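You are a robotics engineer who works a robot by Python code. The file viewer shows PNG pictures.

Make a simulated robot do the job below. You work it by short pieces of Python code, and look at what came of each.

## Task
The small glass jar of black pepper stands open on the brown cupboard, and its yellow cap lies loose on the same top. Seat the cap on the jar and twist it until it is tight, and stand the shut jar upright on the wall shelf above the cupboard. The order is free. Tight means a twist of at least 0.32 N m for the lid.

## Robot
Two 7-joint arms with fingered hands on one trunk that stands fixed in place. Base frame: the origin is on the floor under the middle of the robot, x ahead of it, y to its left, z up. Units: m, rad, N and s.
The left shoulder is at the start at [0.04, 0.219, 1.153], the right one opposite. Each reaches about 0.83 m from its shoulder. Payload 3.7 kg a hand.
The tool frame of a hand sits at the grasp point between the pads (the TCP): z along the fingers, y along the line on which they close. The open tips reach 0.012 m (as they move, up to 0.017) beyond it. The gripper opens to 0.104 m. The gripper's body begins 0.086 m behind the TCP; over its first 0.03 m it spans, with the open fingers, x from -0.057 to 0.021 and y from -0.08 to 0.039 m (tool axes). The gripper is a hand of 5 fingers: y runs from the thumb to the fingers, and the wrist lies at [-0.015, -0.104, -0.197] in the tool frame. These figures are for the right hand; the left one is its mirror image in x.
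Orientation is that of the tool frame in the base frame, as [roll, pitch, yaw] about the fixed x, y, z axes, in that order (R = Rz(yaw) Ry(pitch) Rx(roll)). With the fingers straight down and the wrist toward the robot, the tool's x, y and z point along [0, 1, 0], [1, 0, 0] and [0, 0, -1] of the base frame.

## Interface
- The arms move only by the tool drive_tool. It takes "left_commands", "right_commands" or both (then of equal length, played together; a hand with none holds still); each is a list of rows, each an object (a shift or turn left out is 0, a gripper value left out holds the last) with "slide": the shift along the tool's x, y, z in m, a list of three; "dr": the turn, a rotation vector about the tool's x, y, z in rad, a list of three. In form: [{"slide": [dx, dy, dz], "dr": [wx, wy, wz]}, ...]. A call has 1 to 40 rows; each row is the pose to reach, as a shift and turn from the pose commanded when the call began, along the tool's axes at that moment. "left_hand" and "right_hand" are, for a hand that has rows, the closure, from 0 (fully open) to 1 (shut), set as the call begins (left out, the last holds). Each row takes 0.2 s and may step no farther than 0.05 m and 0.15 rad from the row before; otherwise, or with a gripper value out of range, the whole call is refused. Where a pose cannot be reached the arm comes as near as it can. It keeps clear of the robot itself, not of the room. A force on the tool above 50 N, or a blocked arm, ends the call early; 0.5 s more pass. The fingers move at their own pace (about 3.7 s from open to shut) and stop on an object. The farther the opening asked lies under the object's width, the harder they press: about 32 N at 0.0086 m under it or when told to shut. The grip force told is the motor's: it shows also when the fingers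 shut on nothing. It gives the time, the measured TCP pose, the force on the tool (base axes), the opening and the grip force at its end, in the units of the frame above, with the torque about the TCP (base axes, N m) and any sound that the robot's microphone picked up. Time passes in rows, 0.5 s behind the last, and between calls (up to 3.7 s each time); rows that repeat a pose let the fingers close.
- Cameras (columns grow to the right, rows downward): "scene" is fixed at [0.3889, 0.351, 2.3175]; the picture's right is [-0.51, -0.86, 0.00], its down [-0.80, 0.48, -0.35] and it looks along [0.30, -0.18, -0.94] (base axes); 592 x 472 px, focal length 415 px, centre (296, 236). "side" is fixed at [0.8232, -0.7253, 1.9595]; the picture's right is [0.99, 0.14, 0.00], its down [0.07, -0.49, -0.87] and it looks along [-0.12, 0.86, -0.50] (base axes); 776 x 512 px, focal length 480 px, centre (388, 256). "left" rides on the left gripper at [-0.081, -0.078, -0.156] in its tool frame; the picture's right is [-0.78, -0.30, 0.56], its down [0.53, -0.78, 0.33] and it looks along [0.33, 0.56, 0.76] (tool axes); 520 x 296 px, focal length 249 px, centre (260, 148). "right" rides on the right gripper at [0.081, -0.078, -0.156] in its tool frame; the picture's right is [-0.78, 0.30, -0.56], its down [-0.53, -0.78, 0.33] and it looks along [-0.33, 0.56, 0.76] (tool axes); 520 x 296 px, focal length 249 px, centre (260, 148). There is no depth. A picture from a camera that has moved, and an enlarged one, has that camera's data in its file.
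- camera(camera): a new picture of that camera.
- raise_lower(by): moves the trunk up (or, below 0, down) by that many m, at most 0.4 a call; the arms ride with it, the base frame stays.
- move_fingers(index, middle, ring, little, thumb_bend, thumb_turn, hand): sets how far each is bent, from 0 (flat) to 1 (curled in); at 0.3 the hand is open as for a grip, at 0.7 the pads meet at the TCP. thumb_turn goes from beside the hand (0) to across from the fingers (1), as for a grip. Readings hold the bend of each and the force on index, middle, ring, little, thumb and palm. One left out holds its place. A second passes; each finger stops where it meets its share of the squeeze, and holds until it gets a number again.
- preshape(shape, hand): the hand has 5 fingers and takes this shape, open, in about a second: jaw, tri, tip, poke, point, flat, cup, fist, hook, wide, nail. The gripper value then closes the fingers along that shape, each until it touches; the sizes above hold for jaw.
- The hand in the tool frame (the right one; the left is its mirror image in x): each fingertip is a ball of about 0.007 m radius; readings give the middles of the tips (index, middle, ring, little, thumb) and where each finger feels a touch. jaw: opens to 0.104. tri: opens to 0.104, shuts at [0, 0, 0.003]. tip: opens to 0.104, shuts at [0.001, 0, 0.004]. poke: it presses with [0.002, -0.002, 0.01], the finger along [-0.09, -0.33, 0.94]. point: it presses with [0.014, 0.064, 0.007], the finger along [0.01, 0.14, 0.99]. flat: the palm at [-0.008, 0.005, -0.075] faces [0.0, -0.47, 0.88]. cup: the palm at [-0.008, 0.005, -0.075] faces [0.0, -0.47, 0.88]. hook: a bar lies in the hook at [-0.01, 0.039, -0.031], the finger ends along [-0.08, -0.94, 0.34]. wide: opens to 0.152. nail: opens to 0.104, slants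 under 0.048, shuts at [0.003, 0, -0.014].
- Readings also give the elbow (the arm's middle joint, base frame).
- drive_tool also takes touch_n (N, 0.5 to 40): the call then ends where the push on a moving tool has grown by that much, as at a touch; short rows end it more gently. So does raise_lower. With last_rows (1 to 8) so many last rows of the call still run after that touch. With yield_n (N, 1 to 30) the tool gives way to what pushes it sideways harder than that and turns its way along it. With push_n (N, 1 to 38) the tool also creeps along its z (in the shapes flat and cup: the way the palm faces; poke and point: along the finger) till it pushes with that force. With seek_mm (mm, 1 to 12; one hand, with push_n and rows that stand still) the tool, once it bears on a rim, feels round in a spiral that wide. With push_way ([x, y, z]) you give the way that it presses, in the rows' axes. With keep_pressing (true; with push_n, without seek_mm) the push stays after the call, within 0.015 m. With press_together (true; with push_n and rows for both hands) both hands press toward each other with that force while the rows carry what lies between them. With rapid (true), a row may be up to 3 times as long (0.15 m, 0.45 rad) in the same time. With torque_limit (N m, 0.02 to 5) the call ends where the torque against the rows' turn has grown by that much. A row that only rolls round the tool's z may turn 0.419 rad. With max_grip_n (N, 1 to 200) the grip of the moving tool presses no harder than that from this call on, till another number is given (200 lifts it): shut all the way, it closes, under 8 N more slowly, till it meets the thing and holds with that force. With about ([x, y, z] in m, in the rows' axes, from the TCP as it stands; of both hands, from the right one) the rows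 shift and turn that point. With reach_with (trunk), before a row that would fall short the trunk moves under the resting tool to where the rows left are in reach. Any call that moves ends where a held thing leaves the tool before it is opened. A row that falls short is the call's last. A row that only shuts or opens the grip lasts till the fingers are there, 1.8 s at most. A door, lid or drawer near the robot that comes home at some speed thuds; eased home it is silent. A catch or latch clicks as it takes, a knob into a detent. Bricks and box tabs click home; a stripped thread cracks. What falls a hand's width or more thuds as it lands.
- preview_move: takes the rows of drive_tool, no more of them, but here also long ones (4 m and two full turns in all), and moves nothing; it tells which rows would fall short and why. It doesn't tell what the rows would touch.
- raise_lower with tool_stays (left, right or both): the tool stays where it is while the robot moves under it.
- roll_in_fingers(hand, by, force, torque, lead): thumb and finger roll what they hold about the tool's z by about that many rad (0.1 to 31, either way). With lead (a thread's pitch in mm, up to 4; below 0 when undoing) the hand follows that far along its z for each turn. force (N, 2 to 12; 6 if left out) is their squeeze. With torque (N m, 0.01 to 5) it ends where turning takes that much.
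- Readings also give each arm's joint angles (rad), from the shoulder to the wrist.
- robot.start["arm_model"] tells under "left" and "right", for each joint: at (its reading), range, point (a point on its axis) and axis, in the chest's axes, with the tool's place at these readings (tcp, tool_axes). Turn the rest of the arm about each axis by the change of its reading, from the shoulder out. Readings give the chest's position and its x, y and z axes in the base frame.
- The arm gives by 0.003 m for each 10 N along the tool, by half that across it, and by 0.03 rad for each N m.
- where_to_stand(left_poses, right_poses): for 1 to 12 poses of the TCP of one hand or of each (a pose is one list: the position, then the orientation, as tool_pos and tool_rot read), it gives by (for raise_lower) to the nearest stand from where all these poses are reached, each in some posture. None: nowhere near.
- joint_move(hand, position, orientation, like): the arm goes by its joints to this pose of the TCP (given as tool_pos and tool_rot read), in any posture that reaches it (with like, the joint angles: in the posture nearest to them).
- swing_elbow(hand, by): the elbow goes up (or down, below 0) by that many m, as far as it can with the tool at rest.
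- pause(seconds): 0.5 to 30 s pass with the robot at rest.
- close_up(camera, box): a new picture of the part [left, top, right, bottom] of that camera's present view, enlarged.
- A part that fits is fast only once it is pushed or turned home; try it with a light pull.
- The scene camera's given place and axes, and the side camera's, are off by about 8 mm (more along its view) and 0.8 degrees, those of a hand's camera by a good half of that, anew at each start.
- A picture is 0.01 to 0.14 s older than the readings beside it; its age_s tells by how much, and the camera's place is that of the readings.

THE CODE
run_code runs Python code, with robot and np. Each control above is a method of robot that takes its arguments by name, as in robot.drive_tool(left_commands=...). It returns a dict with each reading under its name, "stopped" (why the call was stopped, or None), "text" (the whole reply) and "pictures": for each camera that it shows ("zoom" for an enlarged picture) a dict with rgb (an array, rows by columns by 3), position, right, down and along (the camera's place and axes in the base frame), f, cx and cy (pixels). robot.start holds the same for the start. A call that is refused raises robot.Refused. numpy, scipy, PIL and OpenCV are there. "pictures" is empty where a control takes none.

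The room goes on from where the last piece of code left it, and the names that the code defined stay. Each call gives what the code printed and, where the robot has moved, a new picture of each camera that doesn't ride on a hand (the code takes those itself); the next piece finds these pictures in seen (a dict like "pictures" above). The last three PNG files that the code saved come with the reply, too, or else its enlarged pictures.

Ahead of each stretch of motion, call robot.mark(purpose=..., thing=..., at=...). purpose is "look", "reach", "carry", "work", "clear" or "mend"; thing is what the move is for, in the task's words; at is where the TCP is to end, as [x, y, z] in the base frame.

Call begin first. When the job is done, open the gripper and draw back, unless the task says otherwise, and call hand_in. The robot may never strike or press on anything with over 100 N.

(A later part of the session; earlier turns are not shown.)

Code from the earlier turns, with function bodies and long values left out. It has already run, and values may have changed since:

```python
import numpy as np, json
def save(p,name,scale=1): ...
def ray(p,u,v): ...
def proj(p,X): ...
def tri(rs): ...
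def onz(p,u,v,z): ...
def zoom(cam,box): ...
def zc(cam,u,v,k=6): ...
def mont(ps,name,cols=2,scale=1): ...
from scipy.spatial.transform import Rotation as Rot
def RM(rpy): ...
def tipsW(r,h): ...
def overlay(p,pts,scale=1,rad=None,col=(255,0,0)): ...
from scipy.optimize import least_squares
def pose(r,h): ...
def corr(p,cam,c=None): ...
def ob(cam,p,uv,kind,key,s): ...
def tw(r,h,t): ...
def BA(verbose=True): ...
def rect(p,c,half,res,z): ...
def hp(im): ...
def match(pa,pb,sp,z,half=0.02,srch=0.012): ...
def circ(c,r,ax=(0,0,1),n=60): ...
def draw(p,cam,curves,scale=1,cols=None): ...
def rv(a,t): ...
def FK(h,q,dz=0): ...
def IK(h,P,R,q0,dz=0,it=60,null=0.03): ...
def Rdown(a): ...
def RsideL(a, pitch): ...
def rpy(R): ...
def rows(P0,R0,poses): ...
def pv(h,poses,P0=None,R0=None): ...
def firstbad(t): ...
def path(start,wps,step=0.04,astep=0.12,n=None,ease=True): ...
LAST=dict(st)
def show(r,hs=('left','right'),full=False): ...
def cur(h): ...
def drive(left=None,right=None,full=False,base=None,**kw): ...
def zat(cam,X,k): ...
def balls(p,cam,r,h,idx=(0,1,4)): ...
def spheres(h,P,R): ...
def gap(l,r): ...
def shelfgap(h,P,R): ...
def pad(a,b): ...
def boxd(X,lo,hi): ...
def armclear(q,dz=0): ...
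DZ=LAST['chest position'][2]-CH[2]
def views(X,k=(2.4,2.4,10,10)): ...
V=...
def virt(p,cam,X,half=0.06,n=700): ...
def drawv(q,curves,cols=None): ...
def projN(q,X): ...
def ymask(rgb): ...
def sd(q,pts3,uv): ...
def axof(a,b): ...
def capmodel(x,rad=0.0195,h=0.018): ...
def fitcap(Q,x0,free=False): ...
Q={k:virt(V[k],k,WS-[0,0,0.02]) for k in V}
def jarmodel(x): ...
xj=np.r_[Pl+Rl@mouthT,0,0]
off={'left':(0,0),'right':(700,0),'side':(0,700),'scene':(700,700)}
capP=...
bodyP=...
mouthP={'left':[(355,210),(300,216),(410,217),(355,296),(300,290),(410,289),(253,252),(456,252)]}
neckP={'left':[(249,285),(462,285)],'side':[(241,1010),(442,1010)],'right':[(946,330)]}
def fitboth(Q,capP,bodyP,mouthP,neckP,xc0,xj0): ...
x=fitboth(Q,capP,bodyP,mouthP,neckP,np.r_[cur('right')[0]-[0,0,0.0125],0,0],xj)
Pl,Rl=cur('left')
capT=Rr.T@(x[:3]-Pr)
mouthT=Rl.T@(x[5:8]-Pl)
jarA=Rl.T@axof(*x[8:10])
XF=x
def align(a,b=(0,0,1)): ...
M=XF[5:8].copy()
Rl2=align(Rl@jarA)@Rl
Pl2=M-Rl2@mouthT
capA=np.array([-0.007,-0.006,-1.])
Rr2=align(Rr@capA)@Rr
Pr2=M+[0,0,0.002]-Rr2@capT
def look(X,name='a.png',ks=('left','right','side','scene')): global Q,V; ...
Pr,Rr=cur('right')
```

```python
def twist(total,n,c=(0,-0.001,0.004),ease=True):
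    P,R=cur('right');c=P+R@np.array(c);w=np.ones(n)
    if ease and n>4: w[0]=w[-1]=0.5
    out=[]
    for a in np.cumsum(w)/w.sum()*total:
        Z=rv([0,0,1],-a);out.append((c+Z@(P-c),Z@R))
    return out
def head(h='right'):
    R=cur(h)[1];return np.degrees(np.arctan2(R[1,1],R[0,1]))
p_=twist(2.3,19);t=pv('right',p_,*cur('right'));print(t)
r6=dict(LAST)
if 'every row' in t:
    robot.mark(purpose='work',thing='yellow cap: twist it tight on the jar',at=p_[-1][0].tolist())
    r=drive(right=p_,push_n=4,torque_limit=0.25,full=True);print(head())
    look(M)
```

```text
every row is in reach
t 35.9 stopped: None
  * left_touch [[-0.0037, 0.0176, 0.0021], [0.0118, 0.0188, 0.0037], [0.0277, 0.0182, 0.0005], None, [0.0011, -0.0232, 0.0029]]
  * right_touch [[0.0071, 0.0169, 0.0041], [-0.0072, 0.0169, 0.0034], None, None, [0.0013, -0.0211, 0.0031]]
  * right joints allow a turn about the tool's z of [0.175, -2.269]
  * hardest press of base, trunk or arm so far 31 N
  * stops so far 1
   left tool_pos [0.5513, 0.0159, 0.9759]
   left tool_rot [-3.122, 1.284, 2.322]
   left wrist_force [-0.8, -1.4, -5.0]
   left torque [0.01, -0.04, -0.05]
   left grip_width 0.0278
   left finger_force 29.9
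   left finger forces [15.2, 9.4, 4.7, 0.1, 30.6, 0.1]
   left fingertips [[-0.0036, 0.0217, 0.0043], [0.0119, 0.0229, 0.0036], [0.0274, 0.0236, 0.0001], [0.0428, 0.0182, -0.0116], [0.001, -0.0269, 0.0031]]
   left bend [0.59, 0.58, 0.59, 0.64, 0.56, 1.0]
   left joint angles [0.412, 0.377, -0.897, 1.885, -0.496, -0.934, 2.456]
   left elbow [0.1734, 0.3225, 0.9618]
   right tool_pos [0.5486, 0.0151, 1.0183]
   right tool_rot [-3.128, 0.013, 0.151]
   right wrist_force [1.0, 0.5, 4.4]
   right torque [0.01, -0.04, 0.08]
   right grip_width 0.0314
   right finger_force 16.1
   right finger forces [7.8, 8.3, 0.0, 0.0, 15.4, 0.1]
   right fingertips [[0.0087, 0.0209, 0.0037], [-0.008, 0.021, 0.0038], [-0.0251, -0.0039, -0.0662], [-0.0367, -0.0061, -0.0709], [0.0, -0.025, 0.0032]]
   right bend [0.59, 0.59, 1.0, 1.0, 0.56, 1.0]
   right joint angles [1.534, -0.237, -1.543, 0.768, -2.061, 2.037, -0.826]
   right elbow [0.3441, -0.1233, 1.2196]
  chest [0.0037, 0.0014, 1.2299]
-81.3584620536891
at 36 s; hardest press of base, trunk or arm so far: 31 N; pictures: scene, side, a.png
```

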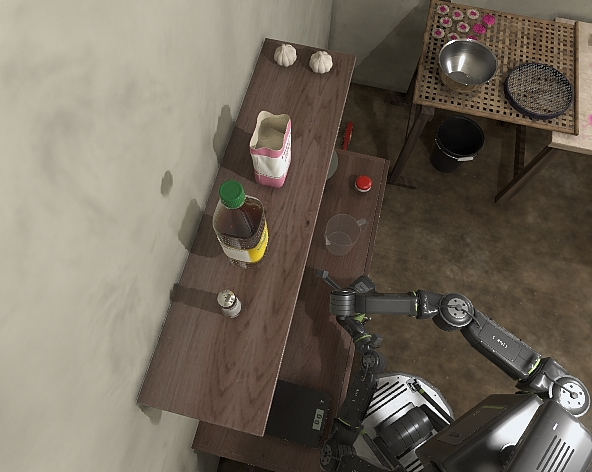

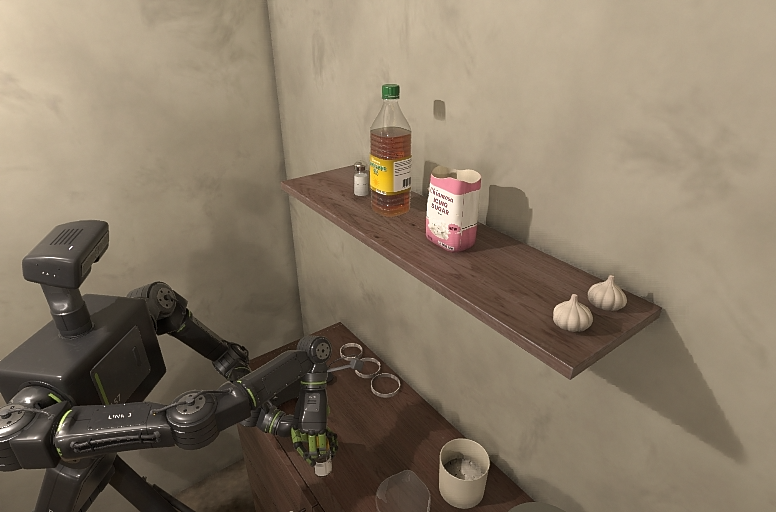

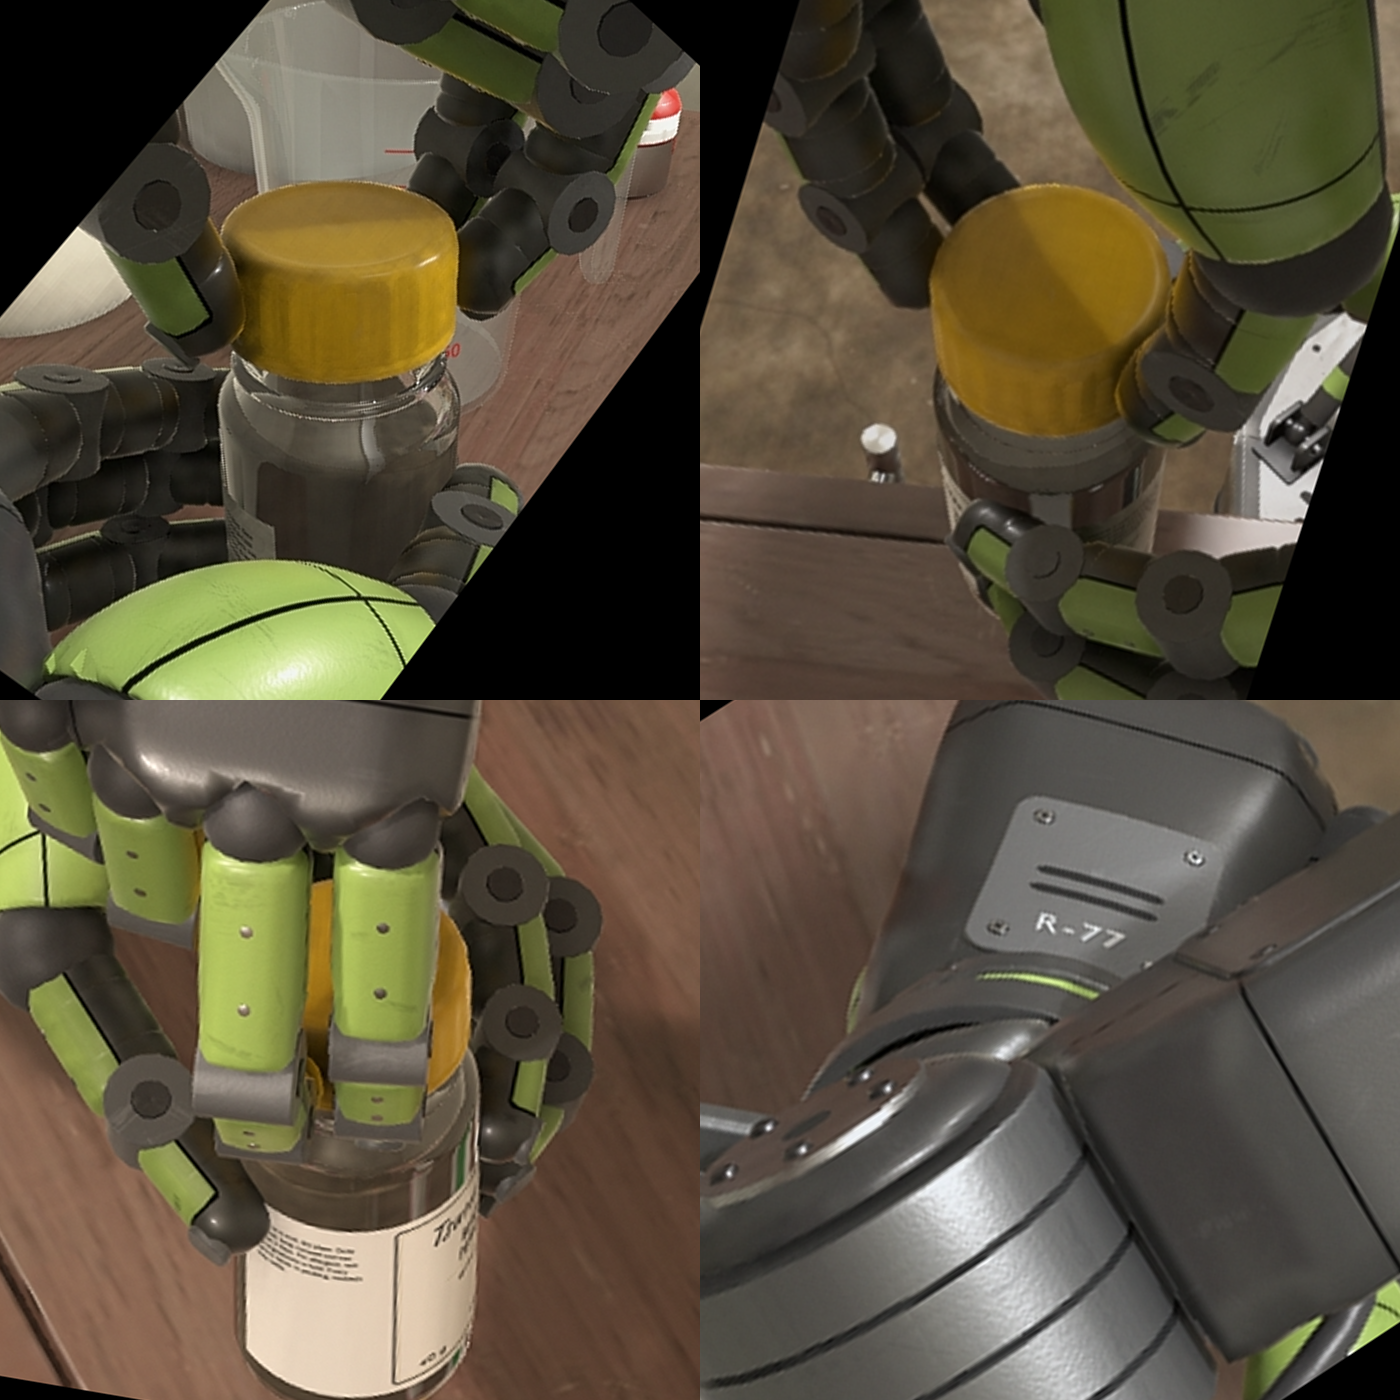

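```python
def regrip(zg,a_to=50,grip=16,xy=(0.549,0.0163)):
    a0=head();P=np.array([*xy,zg]);n=int(np.ceil(abs(a_to-a0)/15))+1
    w=np.ones(n);w[0]=w[-1]=0.5
    p_=[cur('right'),(P,Rdown(a0))]+[(P,Rdown(a0+(a_to-a0)*u)) for u in np.cumsum(w)/w.sum()]
    t=pv('right',p_,*cur('right'));print(t)
    assert 'every row' in t
    r=drive(right=p_,right_hand=0.56);print(head())
    assert r['stopped'] is None
    look(M,'open.png',('left','side'))
    r=drive(right=[cur('right')]*2,right_hand=1.0,max_grip_n=grip,full=True)
regrip(1.0200,a_to=49)
look(M)
```

```text
every row is in reach
t 39.4 stopped: None
  * left_touch [[-0.0066, 0.0175, 0.0012], [0.0111, 0.019, 0.0035], [0.0269, 0.018, 0.0015], None, [-0.0004, -0.0231, 0.0035]]
  * right joints allow a turn about the tool's z of [2.443, 0.0]
  * hardest press of base, trunk or arm so far 31 N
  * stops so far 1
   left tool_pos [0.5502, 0.015, 0.9737]
   left tool_rot [-3.12, 1.284, 2.326]
   left wrist_force [0.5, 0.5, -1.7]
   left torque [0.0, 0.01, -0.02]
   left grip_width 0.0277
   left finger_force 30.2
   left finger forces [14.6, 10.1, 3.9, 0.0, 30.0, 0.0]
   right tool_pos [0.5478, 0.0127, 1.0196]
   right tool_rot [3.132, 0.001, 2.424]
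   right wrist_force [-0.1, -0.3, -0.5]
   right torque [0.0, -0.01, -0.01]
   right grip_width 0.0449
   right finger_force 0.2
   right finger forces [0.0, 0.0, 0.0, 0.1, 0.0, 0.0]
48.88551917504402
t 41.1 stopped: None
  * left_mean force [-0.49, -0.37, -1.32]
  * left_touch [[-0.0062, 0.018, 0.0026], [0.0105, 0.0184, 0.0039], [0.0271, 0.0175, 0.0009], None, [0.0004, -0.0232, 0.0036]]
  * right_mean force [0.44, 0.26, 0.17]
  * right_touch [[0.0083, 0.0175, 0.004], [-0.0074, 0.0178, 0.0033], None, None, [0.0017, -0.0185, 0.0032]]
  * right joints allow a turn about the tool's z of [2.443, 0.0]
  * hardest press of base, trunk or arm so far 31 N
  * stops so far 1
   left tool_pos [0.5501, 0.0149, 0.9738]
   left tool_rot [-3.121, 1.286, 2.324]
   left wrist_force [0.5, -0.6, -1.2]
   left torque [0.05, -0.04, 0.02]
   left grip_width 0.0277
   left finger_force 29.6
   left finger forces [14.2, 10.2, 4.3, 0.0, 31.1, 0.1]
   left fingertips [[-0.0059, 0.0219, 0.0036], [0.0119, 0.0229, 0.0036], [0.0284, 0.0232, 0.0], [0.0428, 0.0182, -0.0116], [0.0002, -0.0271, 0.0028]]
   left bend [0.59, 0.58, 0.58, 0.64, 0.55, 1.0]
   left joint angles [0.414, 0.379, -0.895, 1.888, -0.494, -0.937, 2.454]
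   left elbow [0.1734, 0.3225, 0.9618]
   right tool_pos [0.5481, 0.0128, 1.0195]
   right tool_rot [3.131, -0.001, 2.418]
   right wrist_force [0.4, 0.7, -0.5]
   right torque [-0.02, 0.01, 0.02]
   right grip_width 0.0308
   right finger_force 15.7
   right finger forces [9.0, 6.9, 0.0, 0.0, 14.6, 0.1]
   right fingertips [[0.0099, 0.0227, 0.0037], [-0.009, 0.0218, 0.0043], [-0.0251, -0.0077, -0.0637], [-0.0359, -0.0081, -0.0678], [-0.0001, -0.0238, 0.0022]]
   right bend [0.58, 0.59, 1.0, 1.0, 0.58, 1.0]
   right joint angles [1.597, 0.414, -1.651, 1.527, -1.754, 0.873, -2.796]
   right elbow [0.3396, -0.3265, 1.2354]
  chest [0.0035, -0.0007, 1.2304]
at 41 s; hardest press of base, trunk or arm so far: 31 N; pictures: scene, side, open.png, a.png
```

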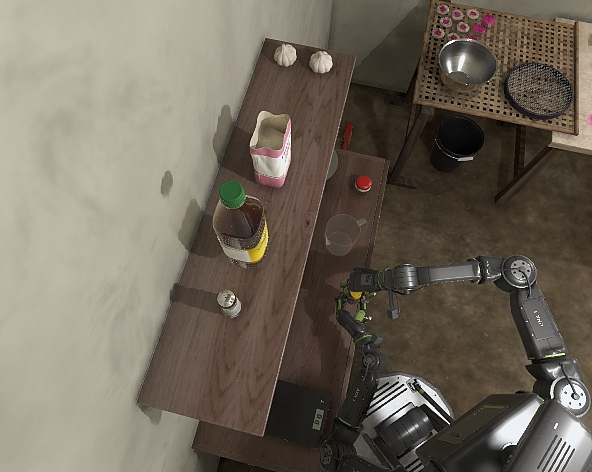

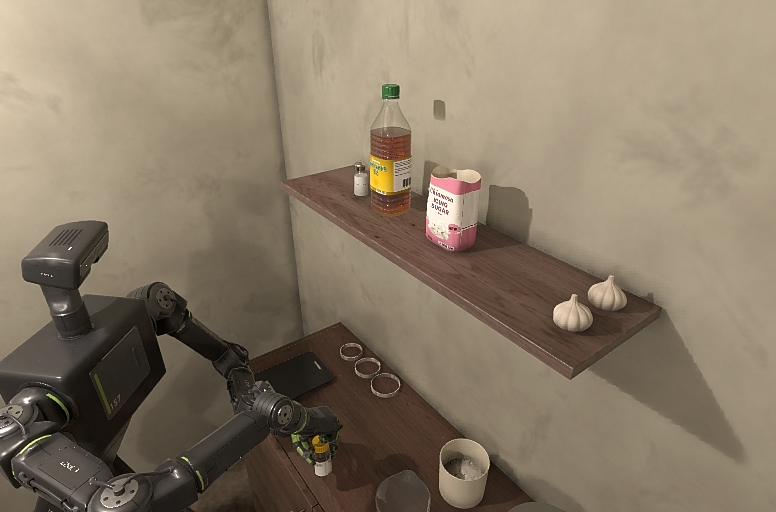

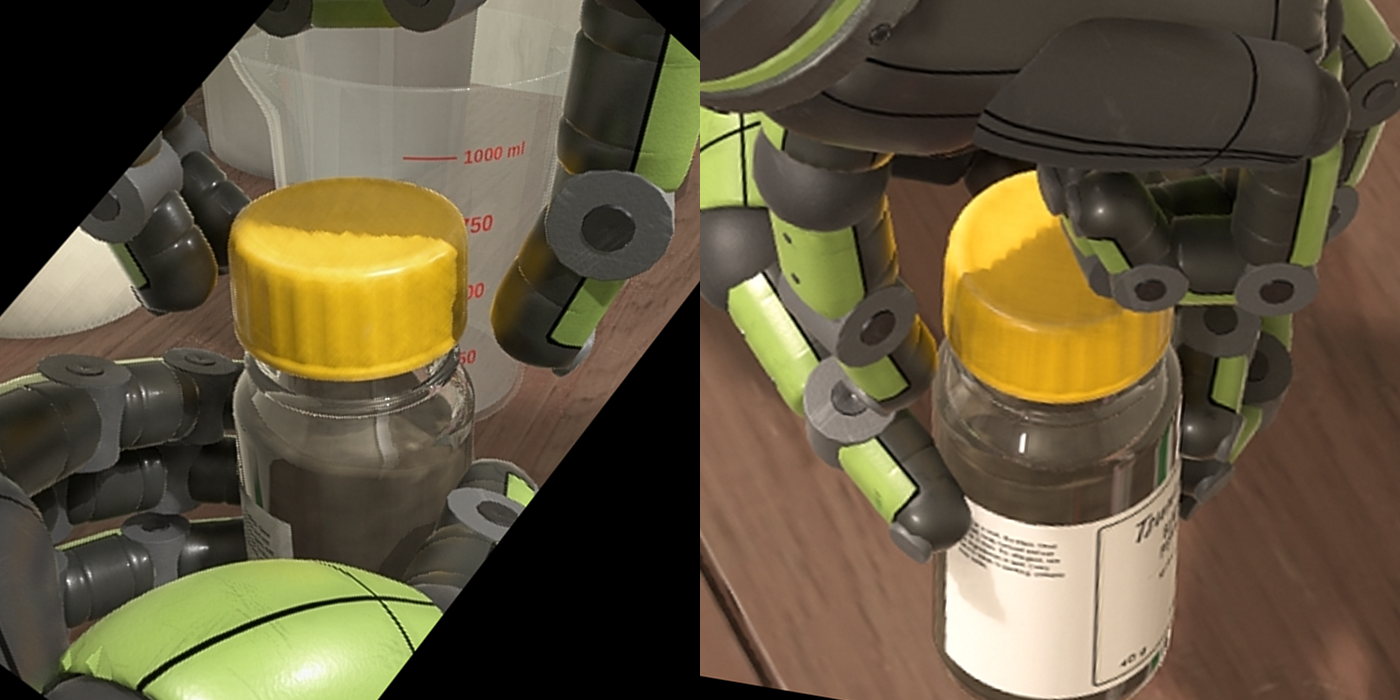

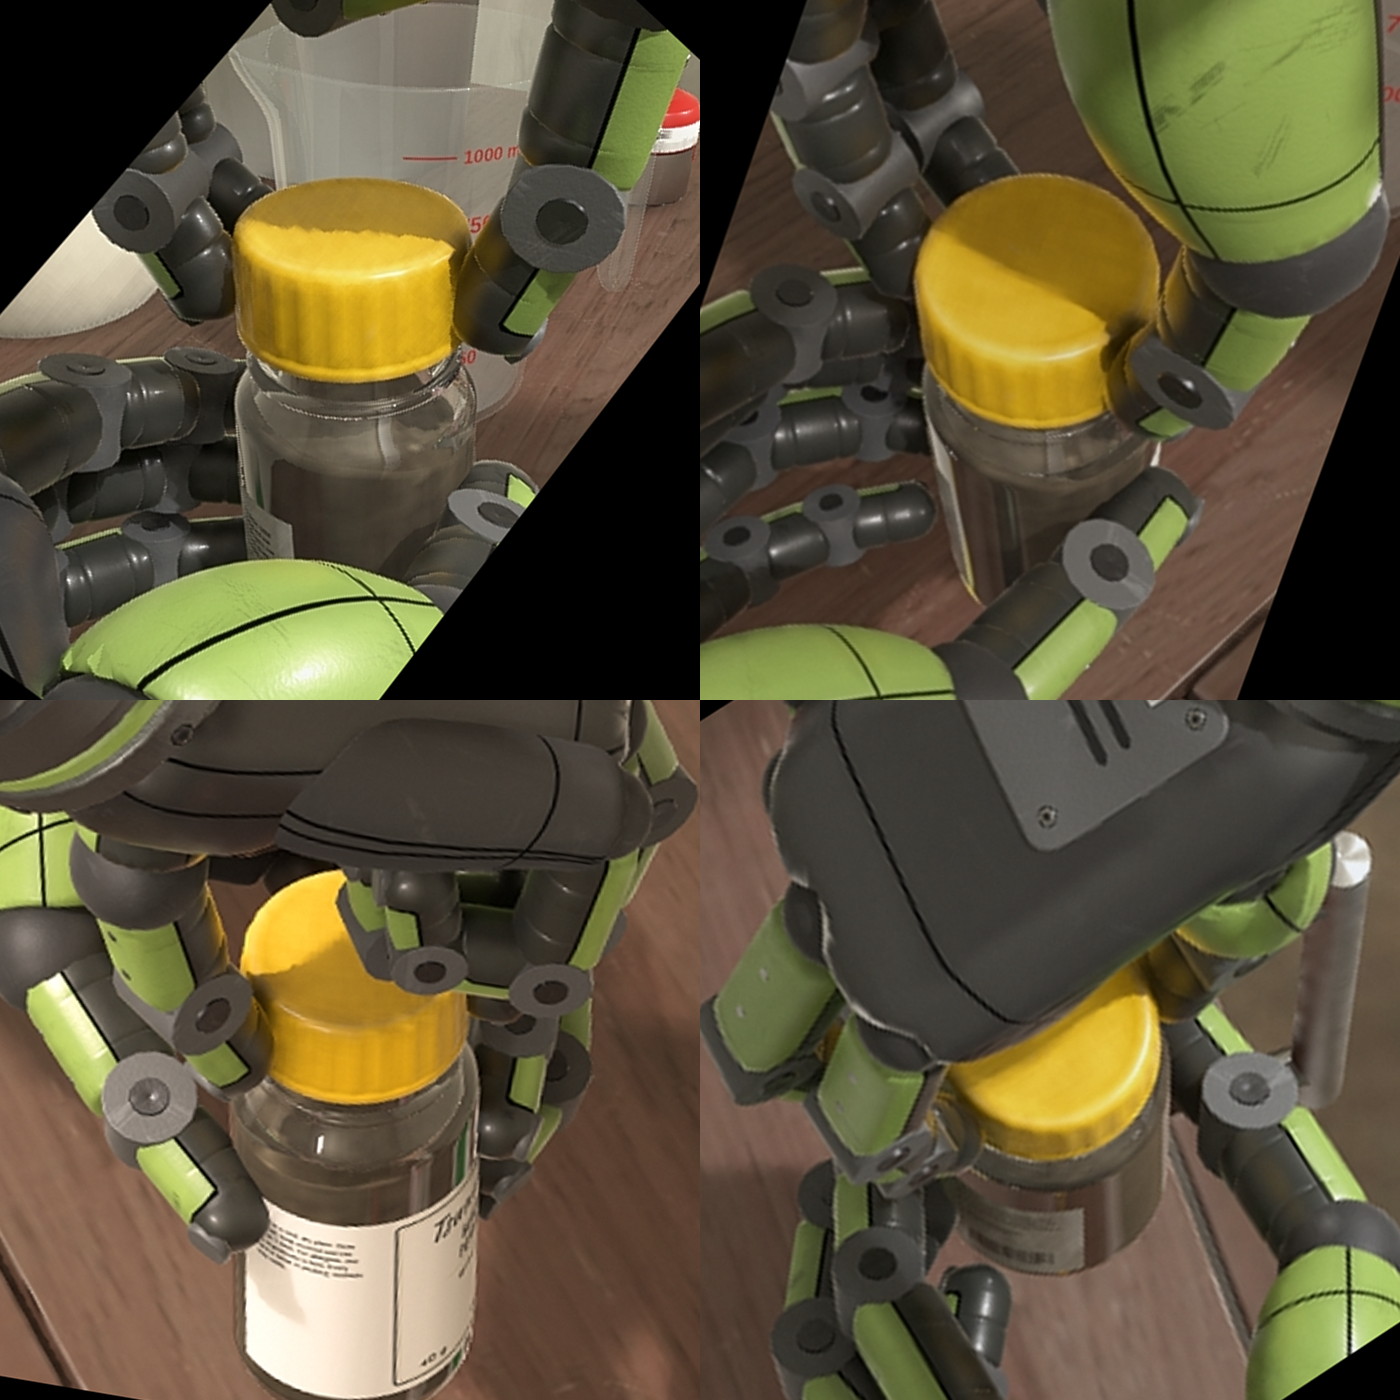

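```python
p_=twist(2.3,21,c=(0.0003,0.0002,0.004));t=pv('right',p_,*cur('right'));print(t)
if 'every row' in t:
    r=drive(right=p_,push_n=3,torque_limit=0.25,full=True);print(head())
    look(M)
```

```text
every row is in reach
t 45.7 stopped: None
  * left_touch [[-0.0054, 0.0176, 0.0029], [0.0102, 0.0176, 0.0044], [0.027, 0.018, 0.0012], None, [0.0017, -0.0231, 0.0032]]
  * right_touch [[0.0081, 0.018, 0.0038], [-0.0078, 0.0181, 0.0041], None, None, [-0.0031, -0.0189, 0.0026]]
  * right joints allow a turn about the tool's z of [0.175, -2.269]
  * hardest press of base, trunk or arm so far 31 N
  * stops so far 1
   left tool_pos [0.55, 0.0169, 0.9745]
   left tool_rot [-3.115, 1.285, 2.323]
   left wrist_force [-0.9, 0.5, -4.5]
   left torque [0.01, -0.03, -0.3]
   left grip_width 0.0278
   left finger_force 29.9
   left finger forces [15.6, 10.2, 5.4, 0.0, 30.9, 0.0]
   left fingertips [[-0.0059, 0.0219, 0.0036], [0.0119, 0.0229, 0.0036], [0.0267, 0.0229, 0.0], [0.0428, 0.0182, -0.0116], [0.0009, -0.0273, 0.0038]]
   left bend [0.59, 0.58, 0.58, 0.64, 0.55, 1.0]
   left joint angles [0.414, 0.382, -0.897, 1.888, -0.487, -0.929, 2.452]
   left elbow [0.1698, 0.3227, 0.9608]
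   right tool_pos [0.5496, 0.0169, 1.0168]
   right tool_rot [3.117, 0.004, 0.125]
   right wrist_force [0.5, -0.6, 3.2]
   right torque [-0.05, -0.01, 0.28]
   right grip_width 0.0294
   right finger_force 16.2
   right finger forces [8.6, 8.4, 0.0, 0.0, 16.8, 0.0]
   right fingertips [[0.0094, 0.0213, 0.004], [-0.0093, 0.0229, 0.0035], [-0.0252, -0.0047, -0.0659], [-0.0372, -0.0061, -0.0703], [-0.0039, -0.0235, 0.0028]]
   right bend [0.58, 0.58, 1.0, 1.0, 0.58, 1.0]
   right joint angles [1.574, -0.283, -1.665, 0.705, -1.958, 2.007, -0.801]
   right elbow [0.3402, -0.1095, 1.2297]
  chest [0.0033, 0.0021, 1.23]
-82.83239021835045
at 46 s; hardest press of base, trunk or arm so far: 31 N; pictures: scene, side, a.png
```

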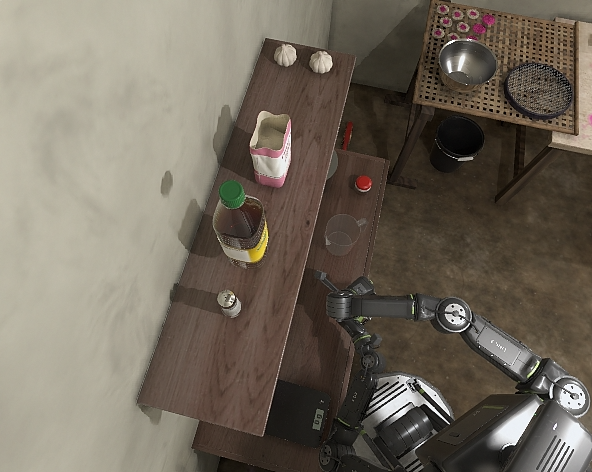

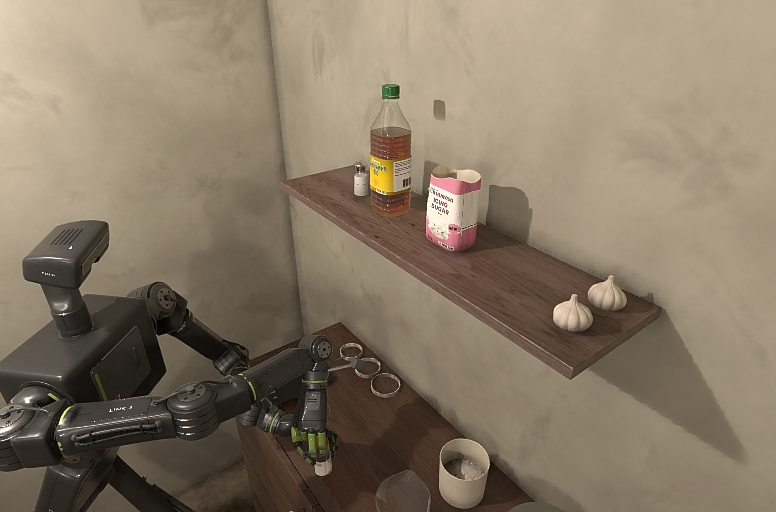

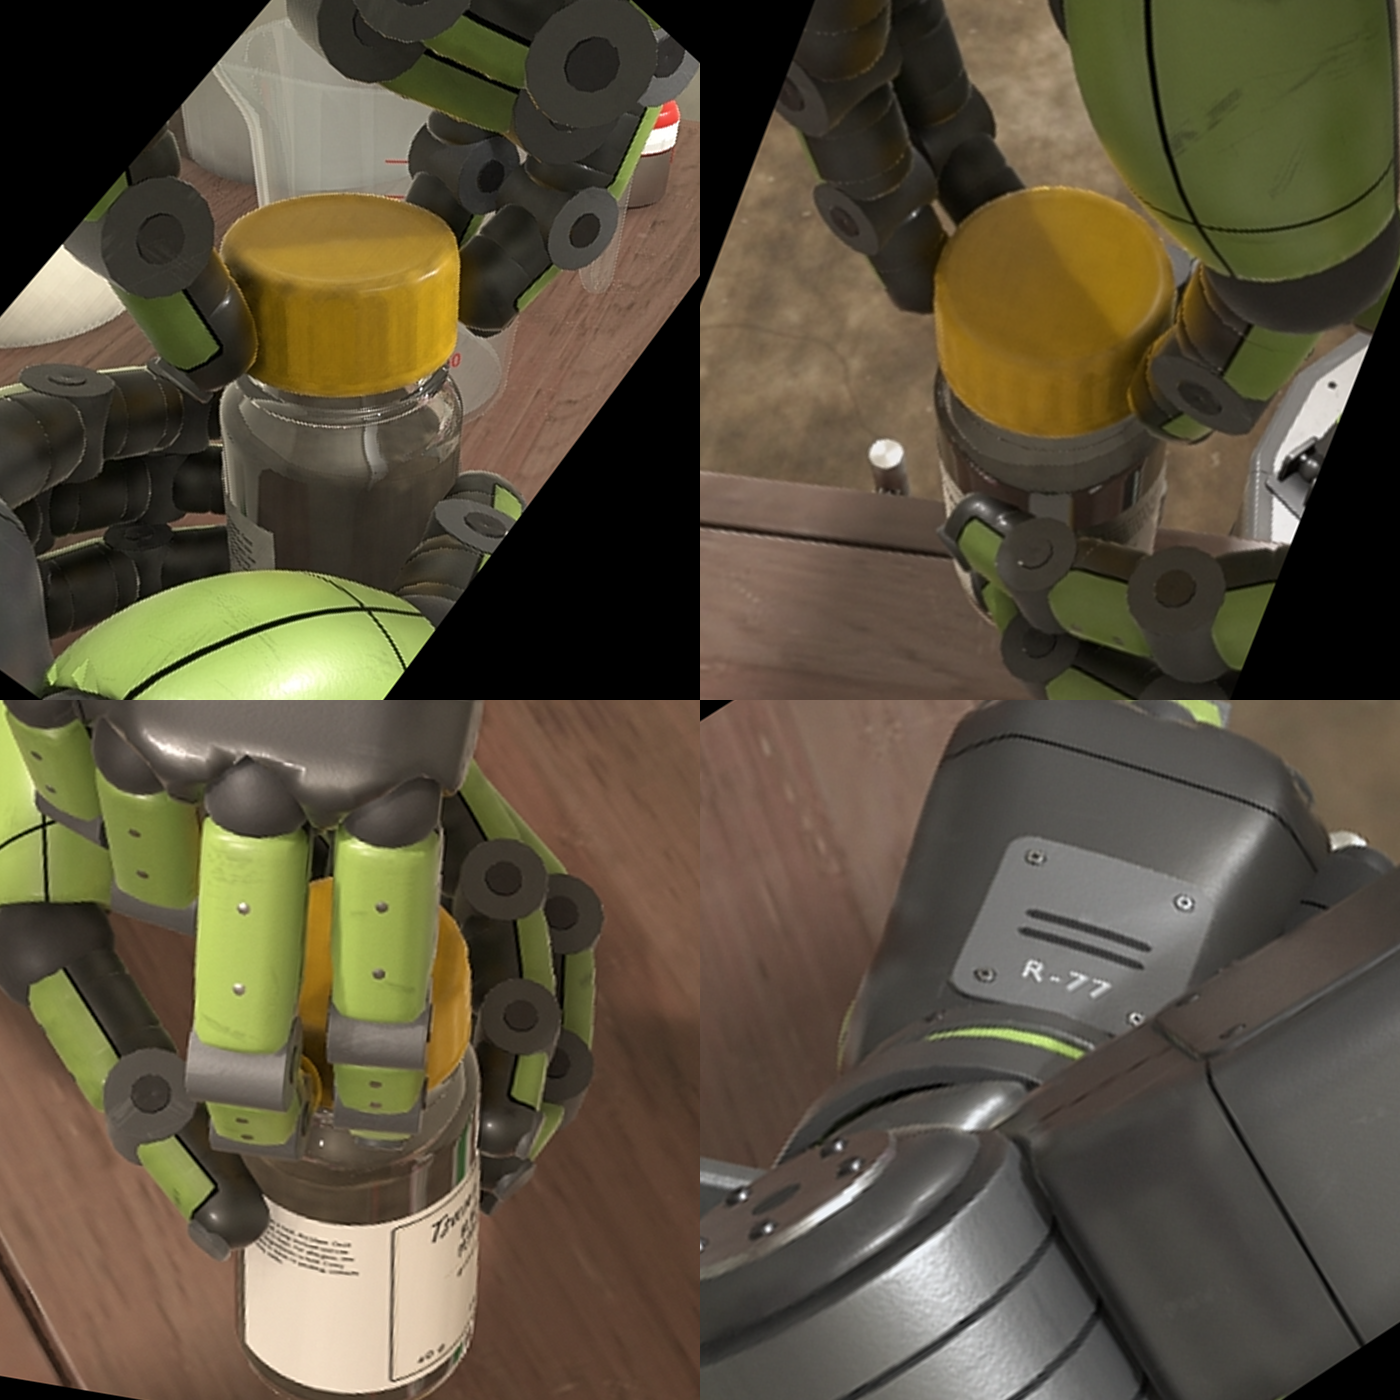

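```python
p_=[cur('right')]+twist(0.16,7,c=(-0.0005,0.0003,0.004),ease=False);t=pv('right',p_,*cur('right'));print(t)
if 'every row' in t:
    r=drive(right=p_,right_hand=1.0,max_grip_n=28,torque_limit=0.18,full=True);print(head())
    look(M)
```

```text
every row is in reach
t 48.1 stopped: None
  * left_touch [[-0.0056, 0.0171, 0.0021], [0.0104, 0.0191, 0.0045], [0.0276, 0.0178, 0.001], None, [-0.0001, -0.0236, 0.0021]]
  * right_touch [[0.0087, 0.017, 0.0039], [-0.006, 0.0188, 0.0039], None, None, [-0.001, -0.0185, 0.0035]]
  * right joints allow a turn about the tool's z of [0.0, -2.443]
  * hardest press of base, trunk or arm so far 31 N
  * stops so far 1
   left tool_pos [0.5502, 0.0168, 0.9743]
   left tool_rot [-3.115, 1.284, 2.319]
   left wrist_force [0.5, 1.2, -4.2]
   left torque [-0.01, 0.01, -0.38]
   left grip_width 0.0277
   left finger_force 29.8
   left finger forces [16.9, 10.1, 5.0, 0.0, 29.2, 0.1]
   left fingertips [[-0.0059, 0.0219, 0.0036], [0.0119, 0.0229, 0.0036], [0.0267, 0.0229, 0.0], [0.0428, 0.0182, -0.0116], [-0.0002, -0.0266, 0.0032]]
   left bend [0.58, 0.58, 0.58, 0.64, 0.55, 1.0]
   left joint angles [0.415, 0.386, -0.897, 1.887, -0.482, -0.925, 2.452]
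   left elbow [0.1719, 0.3233, 0.9637]
   right tool_pos [0.55, 0.017, 1.0166]
   right tool_rot [3.118, 0.006, -0.031]
   right wrist_force [-1.0, -1.5, 3.6]
   right torque [-0.07, 0.01, 0.37]
   right grip_width 0.0255
   right finger_force 27.9
   right finger forces [15.8, 14.5, 0.0, 0.1, 25.4, 0.0]
   right fingertips [[0.0103, 0.0207, 0.0037], [-0.0067, 0.0223, 0.0037], [-0.0252, -0.0047, -0.0659], [-0.0372, -0.0061, -0.0703], [0.0004, -0.0239, 0.003]]
   right bend [0.59, 0.58, 1.0, 1.0, 0.58, 1.0]
   right joint angles [1.562, -0.382, -1.663, 0.471, -1.948, 2.028, -0.785]
   right elbow [0.3279, -0.0814, 1.2238]
  chest [0.0032, 0.0021, 1.23]
-91.76805715161305
at 48 s; hardest press of base, trunk or arm so far: 31 N; pictures: scene, side, a.png
```

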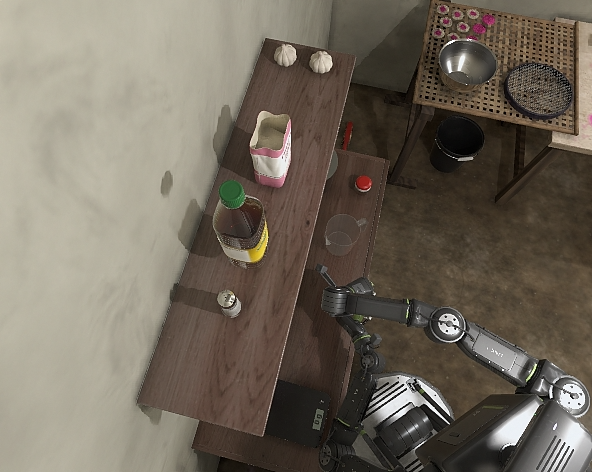

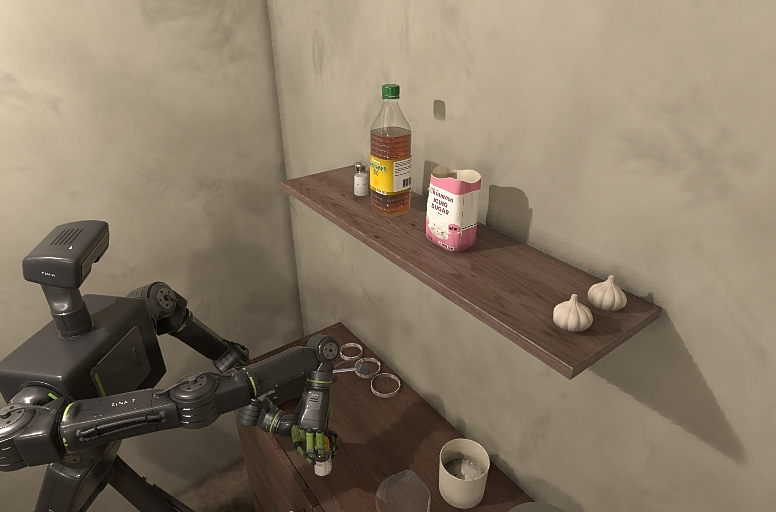

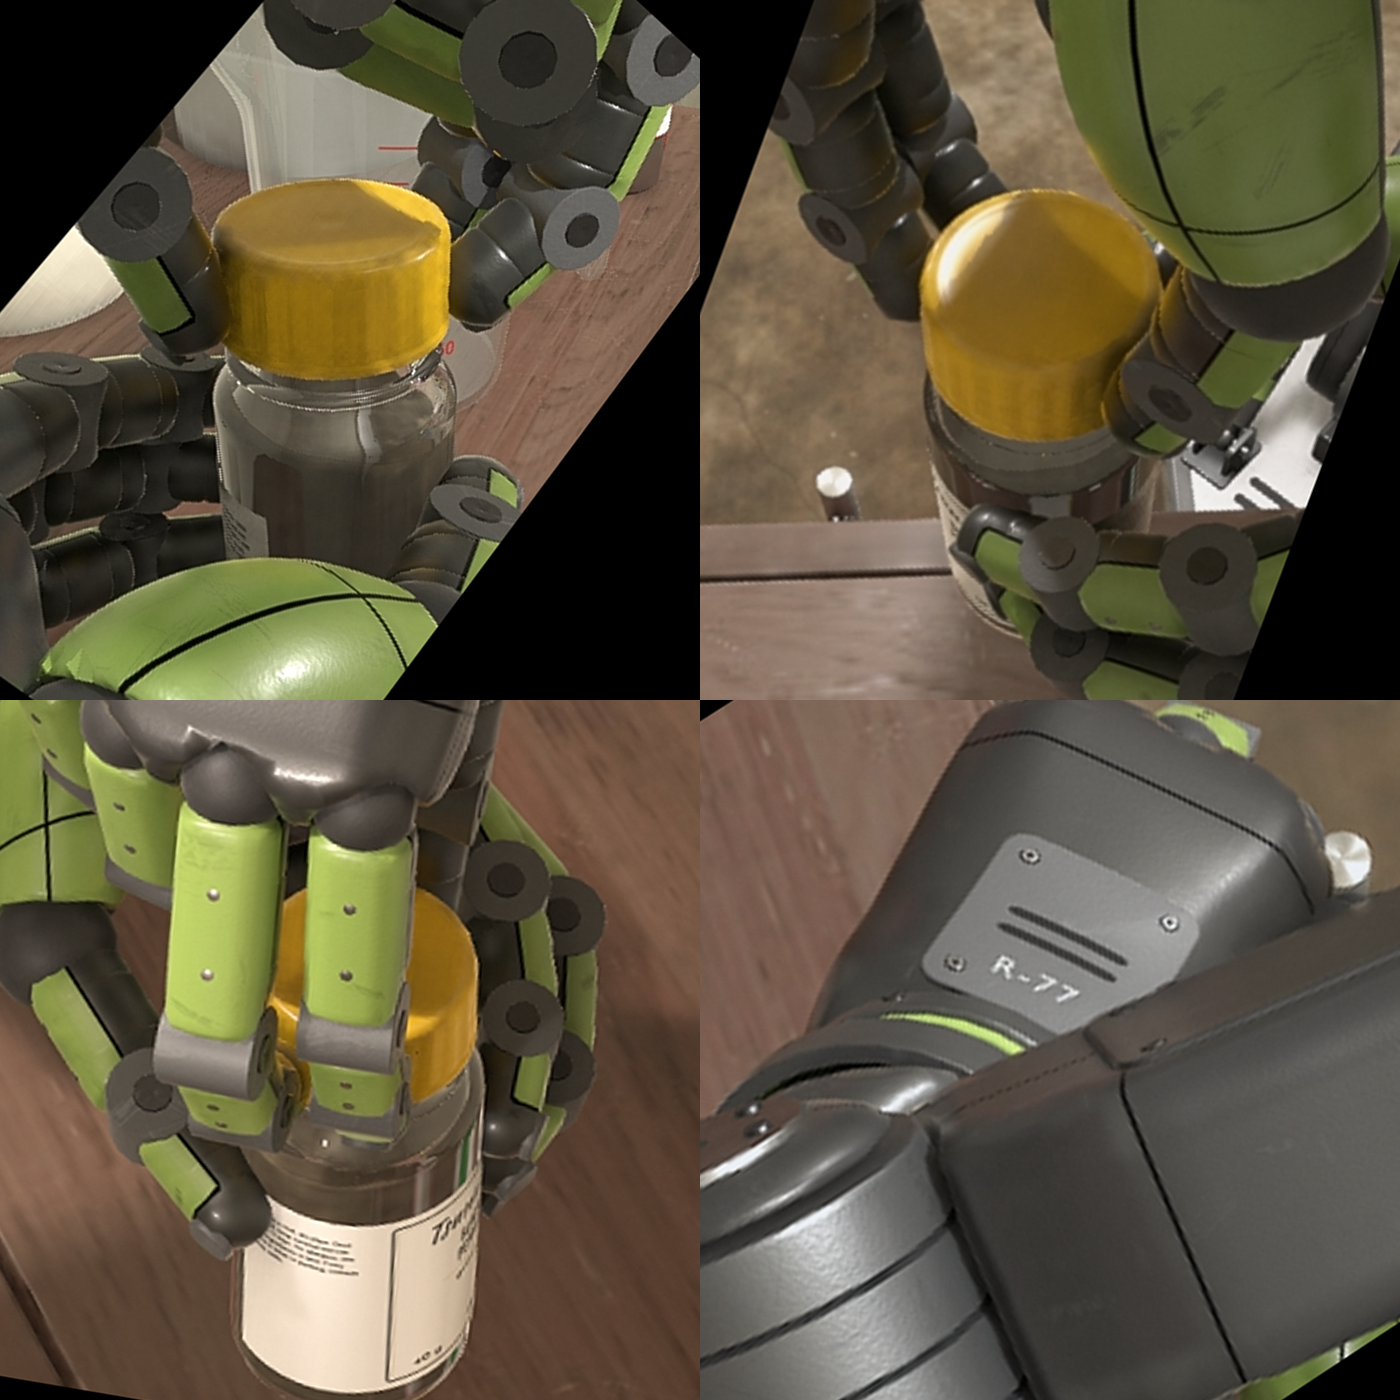

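```python
P,R=cur('left');c=P+R@mouthT
p_=[(c+rv([0,0,1],a)@(P-c),rv([0,0,1],a)@R) for a in np.linspace(0,0.18,7)[1:]]
t=pv('left',p_,P,R);print(t)
q=LAST['left_joint angles']
for P_,R_ in p_: q,e=IK('left',P_,R_,q,dz=DZ,null=0)
print(armclear(q,DZ))
if 'every row' in t and armclear(q,DZ)>0.09:
    robot.mark(purpose='work',thing='jar of black pepper: turn it against the held cap until tight',at=p_[-1][0].tolist())
    r=drive(left=p_,torque_limit=0.12,full=True);print(head('left'))
    look(M)
```

```text
every row is in reach
0.10189464091162316
t 50.9 stopped: None
  * left_touch [[-0.0056, 0.0196, 0.0019], [0.0115, 0.0192, 0.0036], [0.0271, 0.0188, 0.0018], None, [0.0, -0.0223, 0.0024]]
  * right_touch [[0.0094, 0.0169, 0.0038], [-0.0062, 0.0192, 0.0033], None, None, [0.0003, -0.0187, 0.0032]]
  * left joints allow a turn about the tool's z of [4.189, -1.396]
  * hardest press of base, trunk or arm so far 31 N
  * stops so far 1
   left tool_pos [0.5495, 0.0172, 0.9743]
   left tool_rot [-3.126, 1.278, 2.484]
   left wrist_force [-0.4, -0.1, -4.0]
   left torque [0.05, -0.06, -0.43]
   left grip_width 0.0277
   left finger_force 29.7
   left finger forces [16.7, 9.8, 4.7, 0.0, 29.7, 0.0]
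   left fingertips [[-0.0059, 0.0219, 0.0036], [0.0119, 0.0229, 0.0036], [0.0267, 0.023, 0.0007], [0.0428, 0.0182, -0.0116], [-0.0002, -0.0266, 0.0032]]
   left bend [0.58, 0.58, 0.58, 0.64, 0.55, 1.0]
   left joint angles [0.37, 0.257, -0.883, 1.864, -0.653, -1.101, 2.471]
   left elbow [0.162, 0.2852, 0.9459]
   right tool_pos [0.5501, 0.0169, 1.0163]
   right tool_rot [3.119, 0.006, -0.03]
   right wrist_force [0.7, 0.0, 2.7]
   right torque [-0.05, -0.01, 0.4]
   right grip_width 0.0254
   right finger_force 27.9
   right finger forces [15.6, 13.2, 0.0, 0.1, 27.2, 0.0]
   right fingertips [[0.0101, 0.0194, 0.0046], [-0.0076, 0.0234, 0.0029], [-0.0252, -0.0047, -0.0659], [-0.0372, -0.0061, -0.0703], [-0.0004, -0.0231, 0.0026]]
   right bend [0.6, 0.58, 1.0, 1.0, 0.58, 1.0]
   right joint angles [1.56, -0.382, -1.663, 0.471, -1.948, 2.025, -0.787]
   right elbow [0.3279, -0.0814, 1.2238]
  chest [0.003, 0.0009, 1.2307]
51.467339650501906
at 51 s; hardest press of base, trunk or arm so far: 31 N; pictures: scene, side, a.png
```

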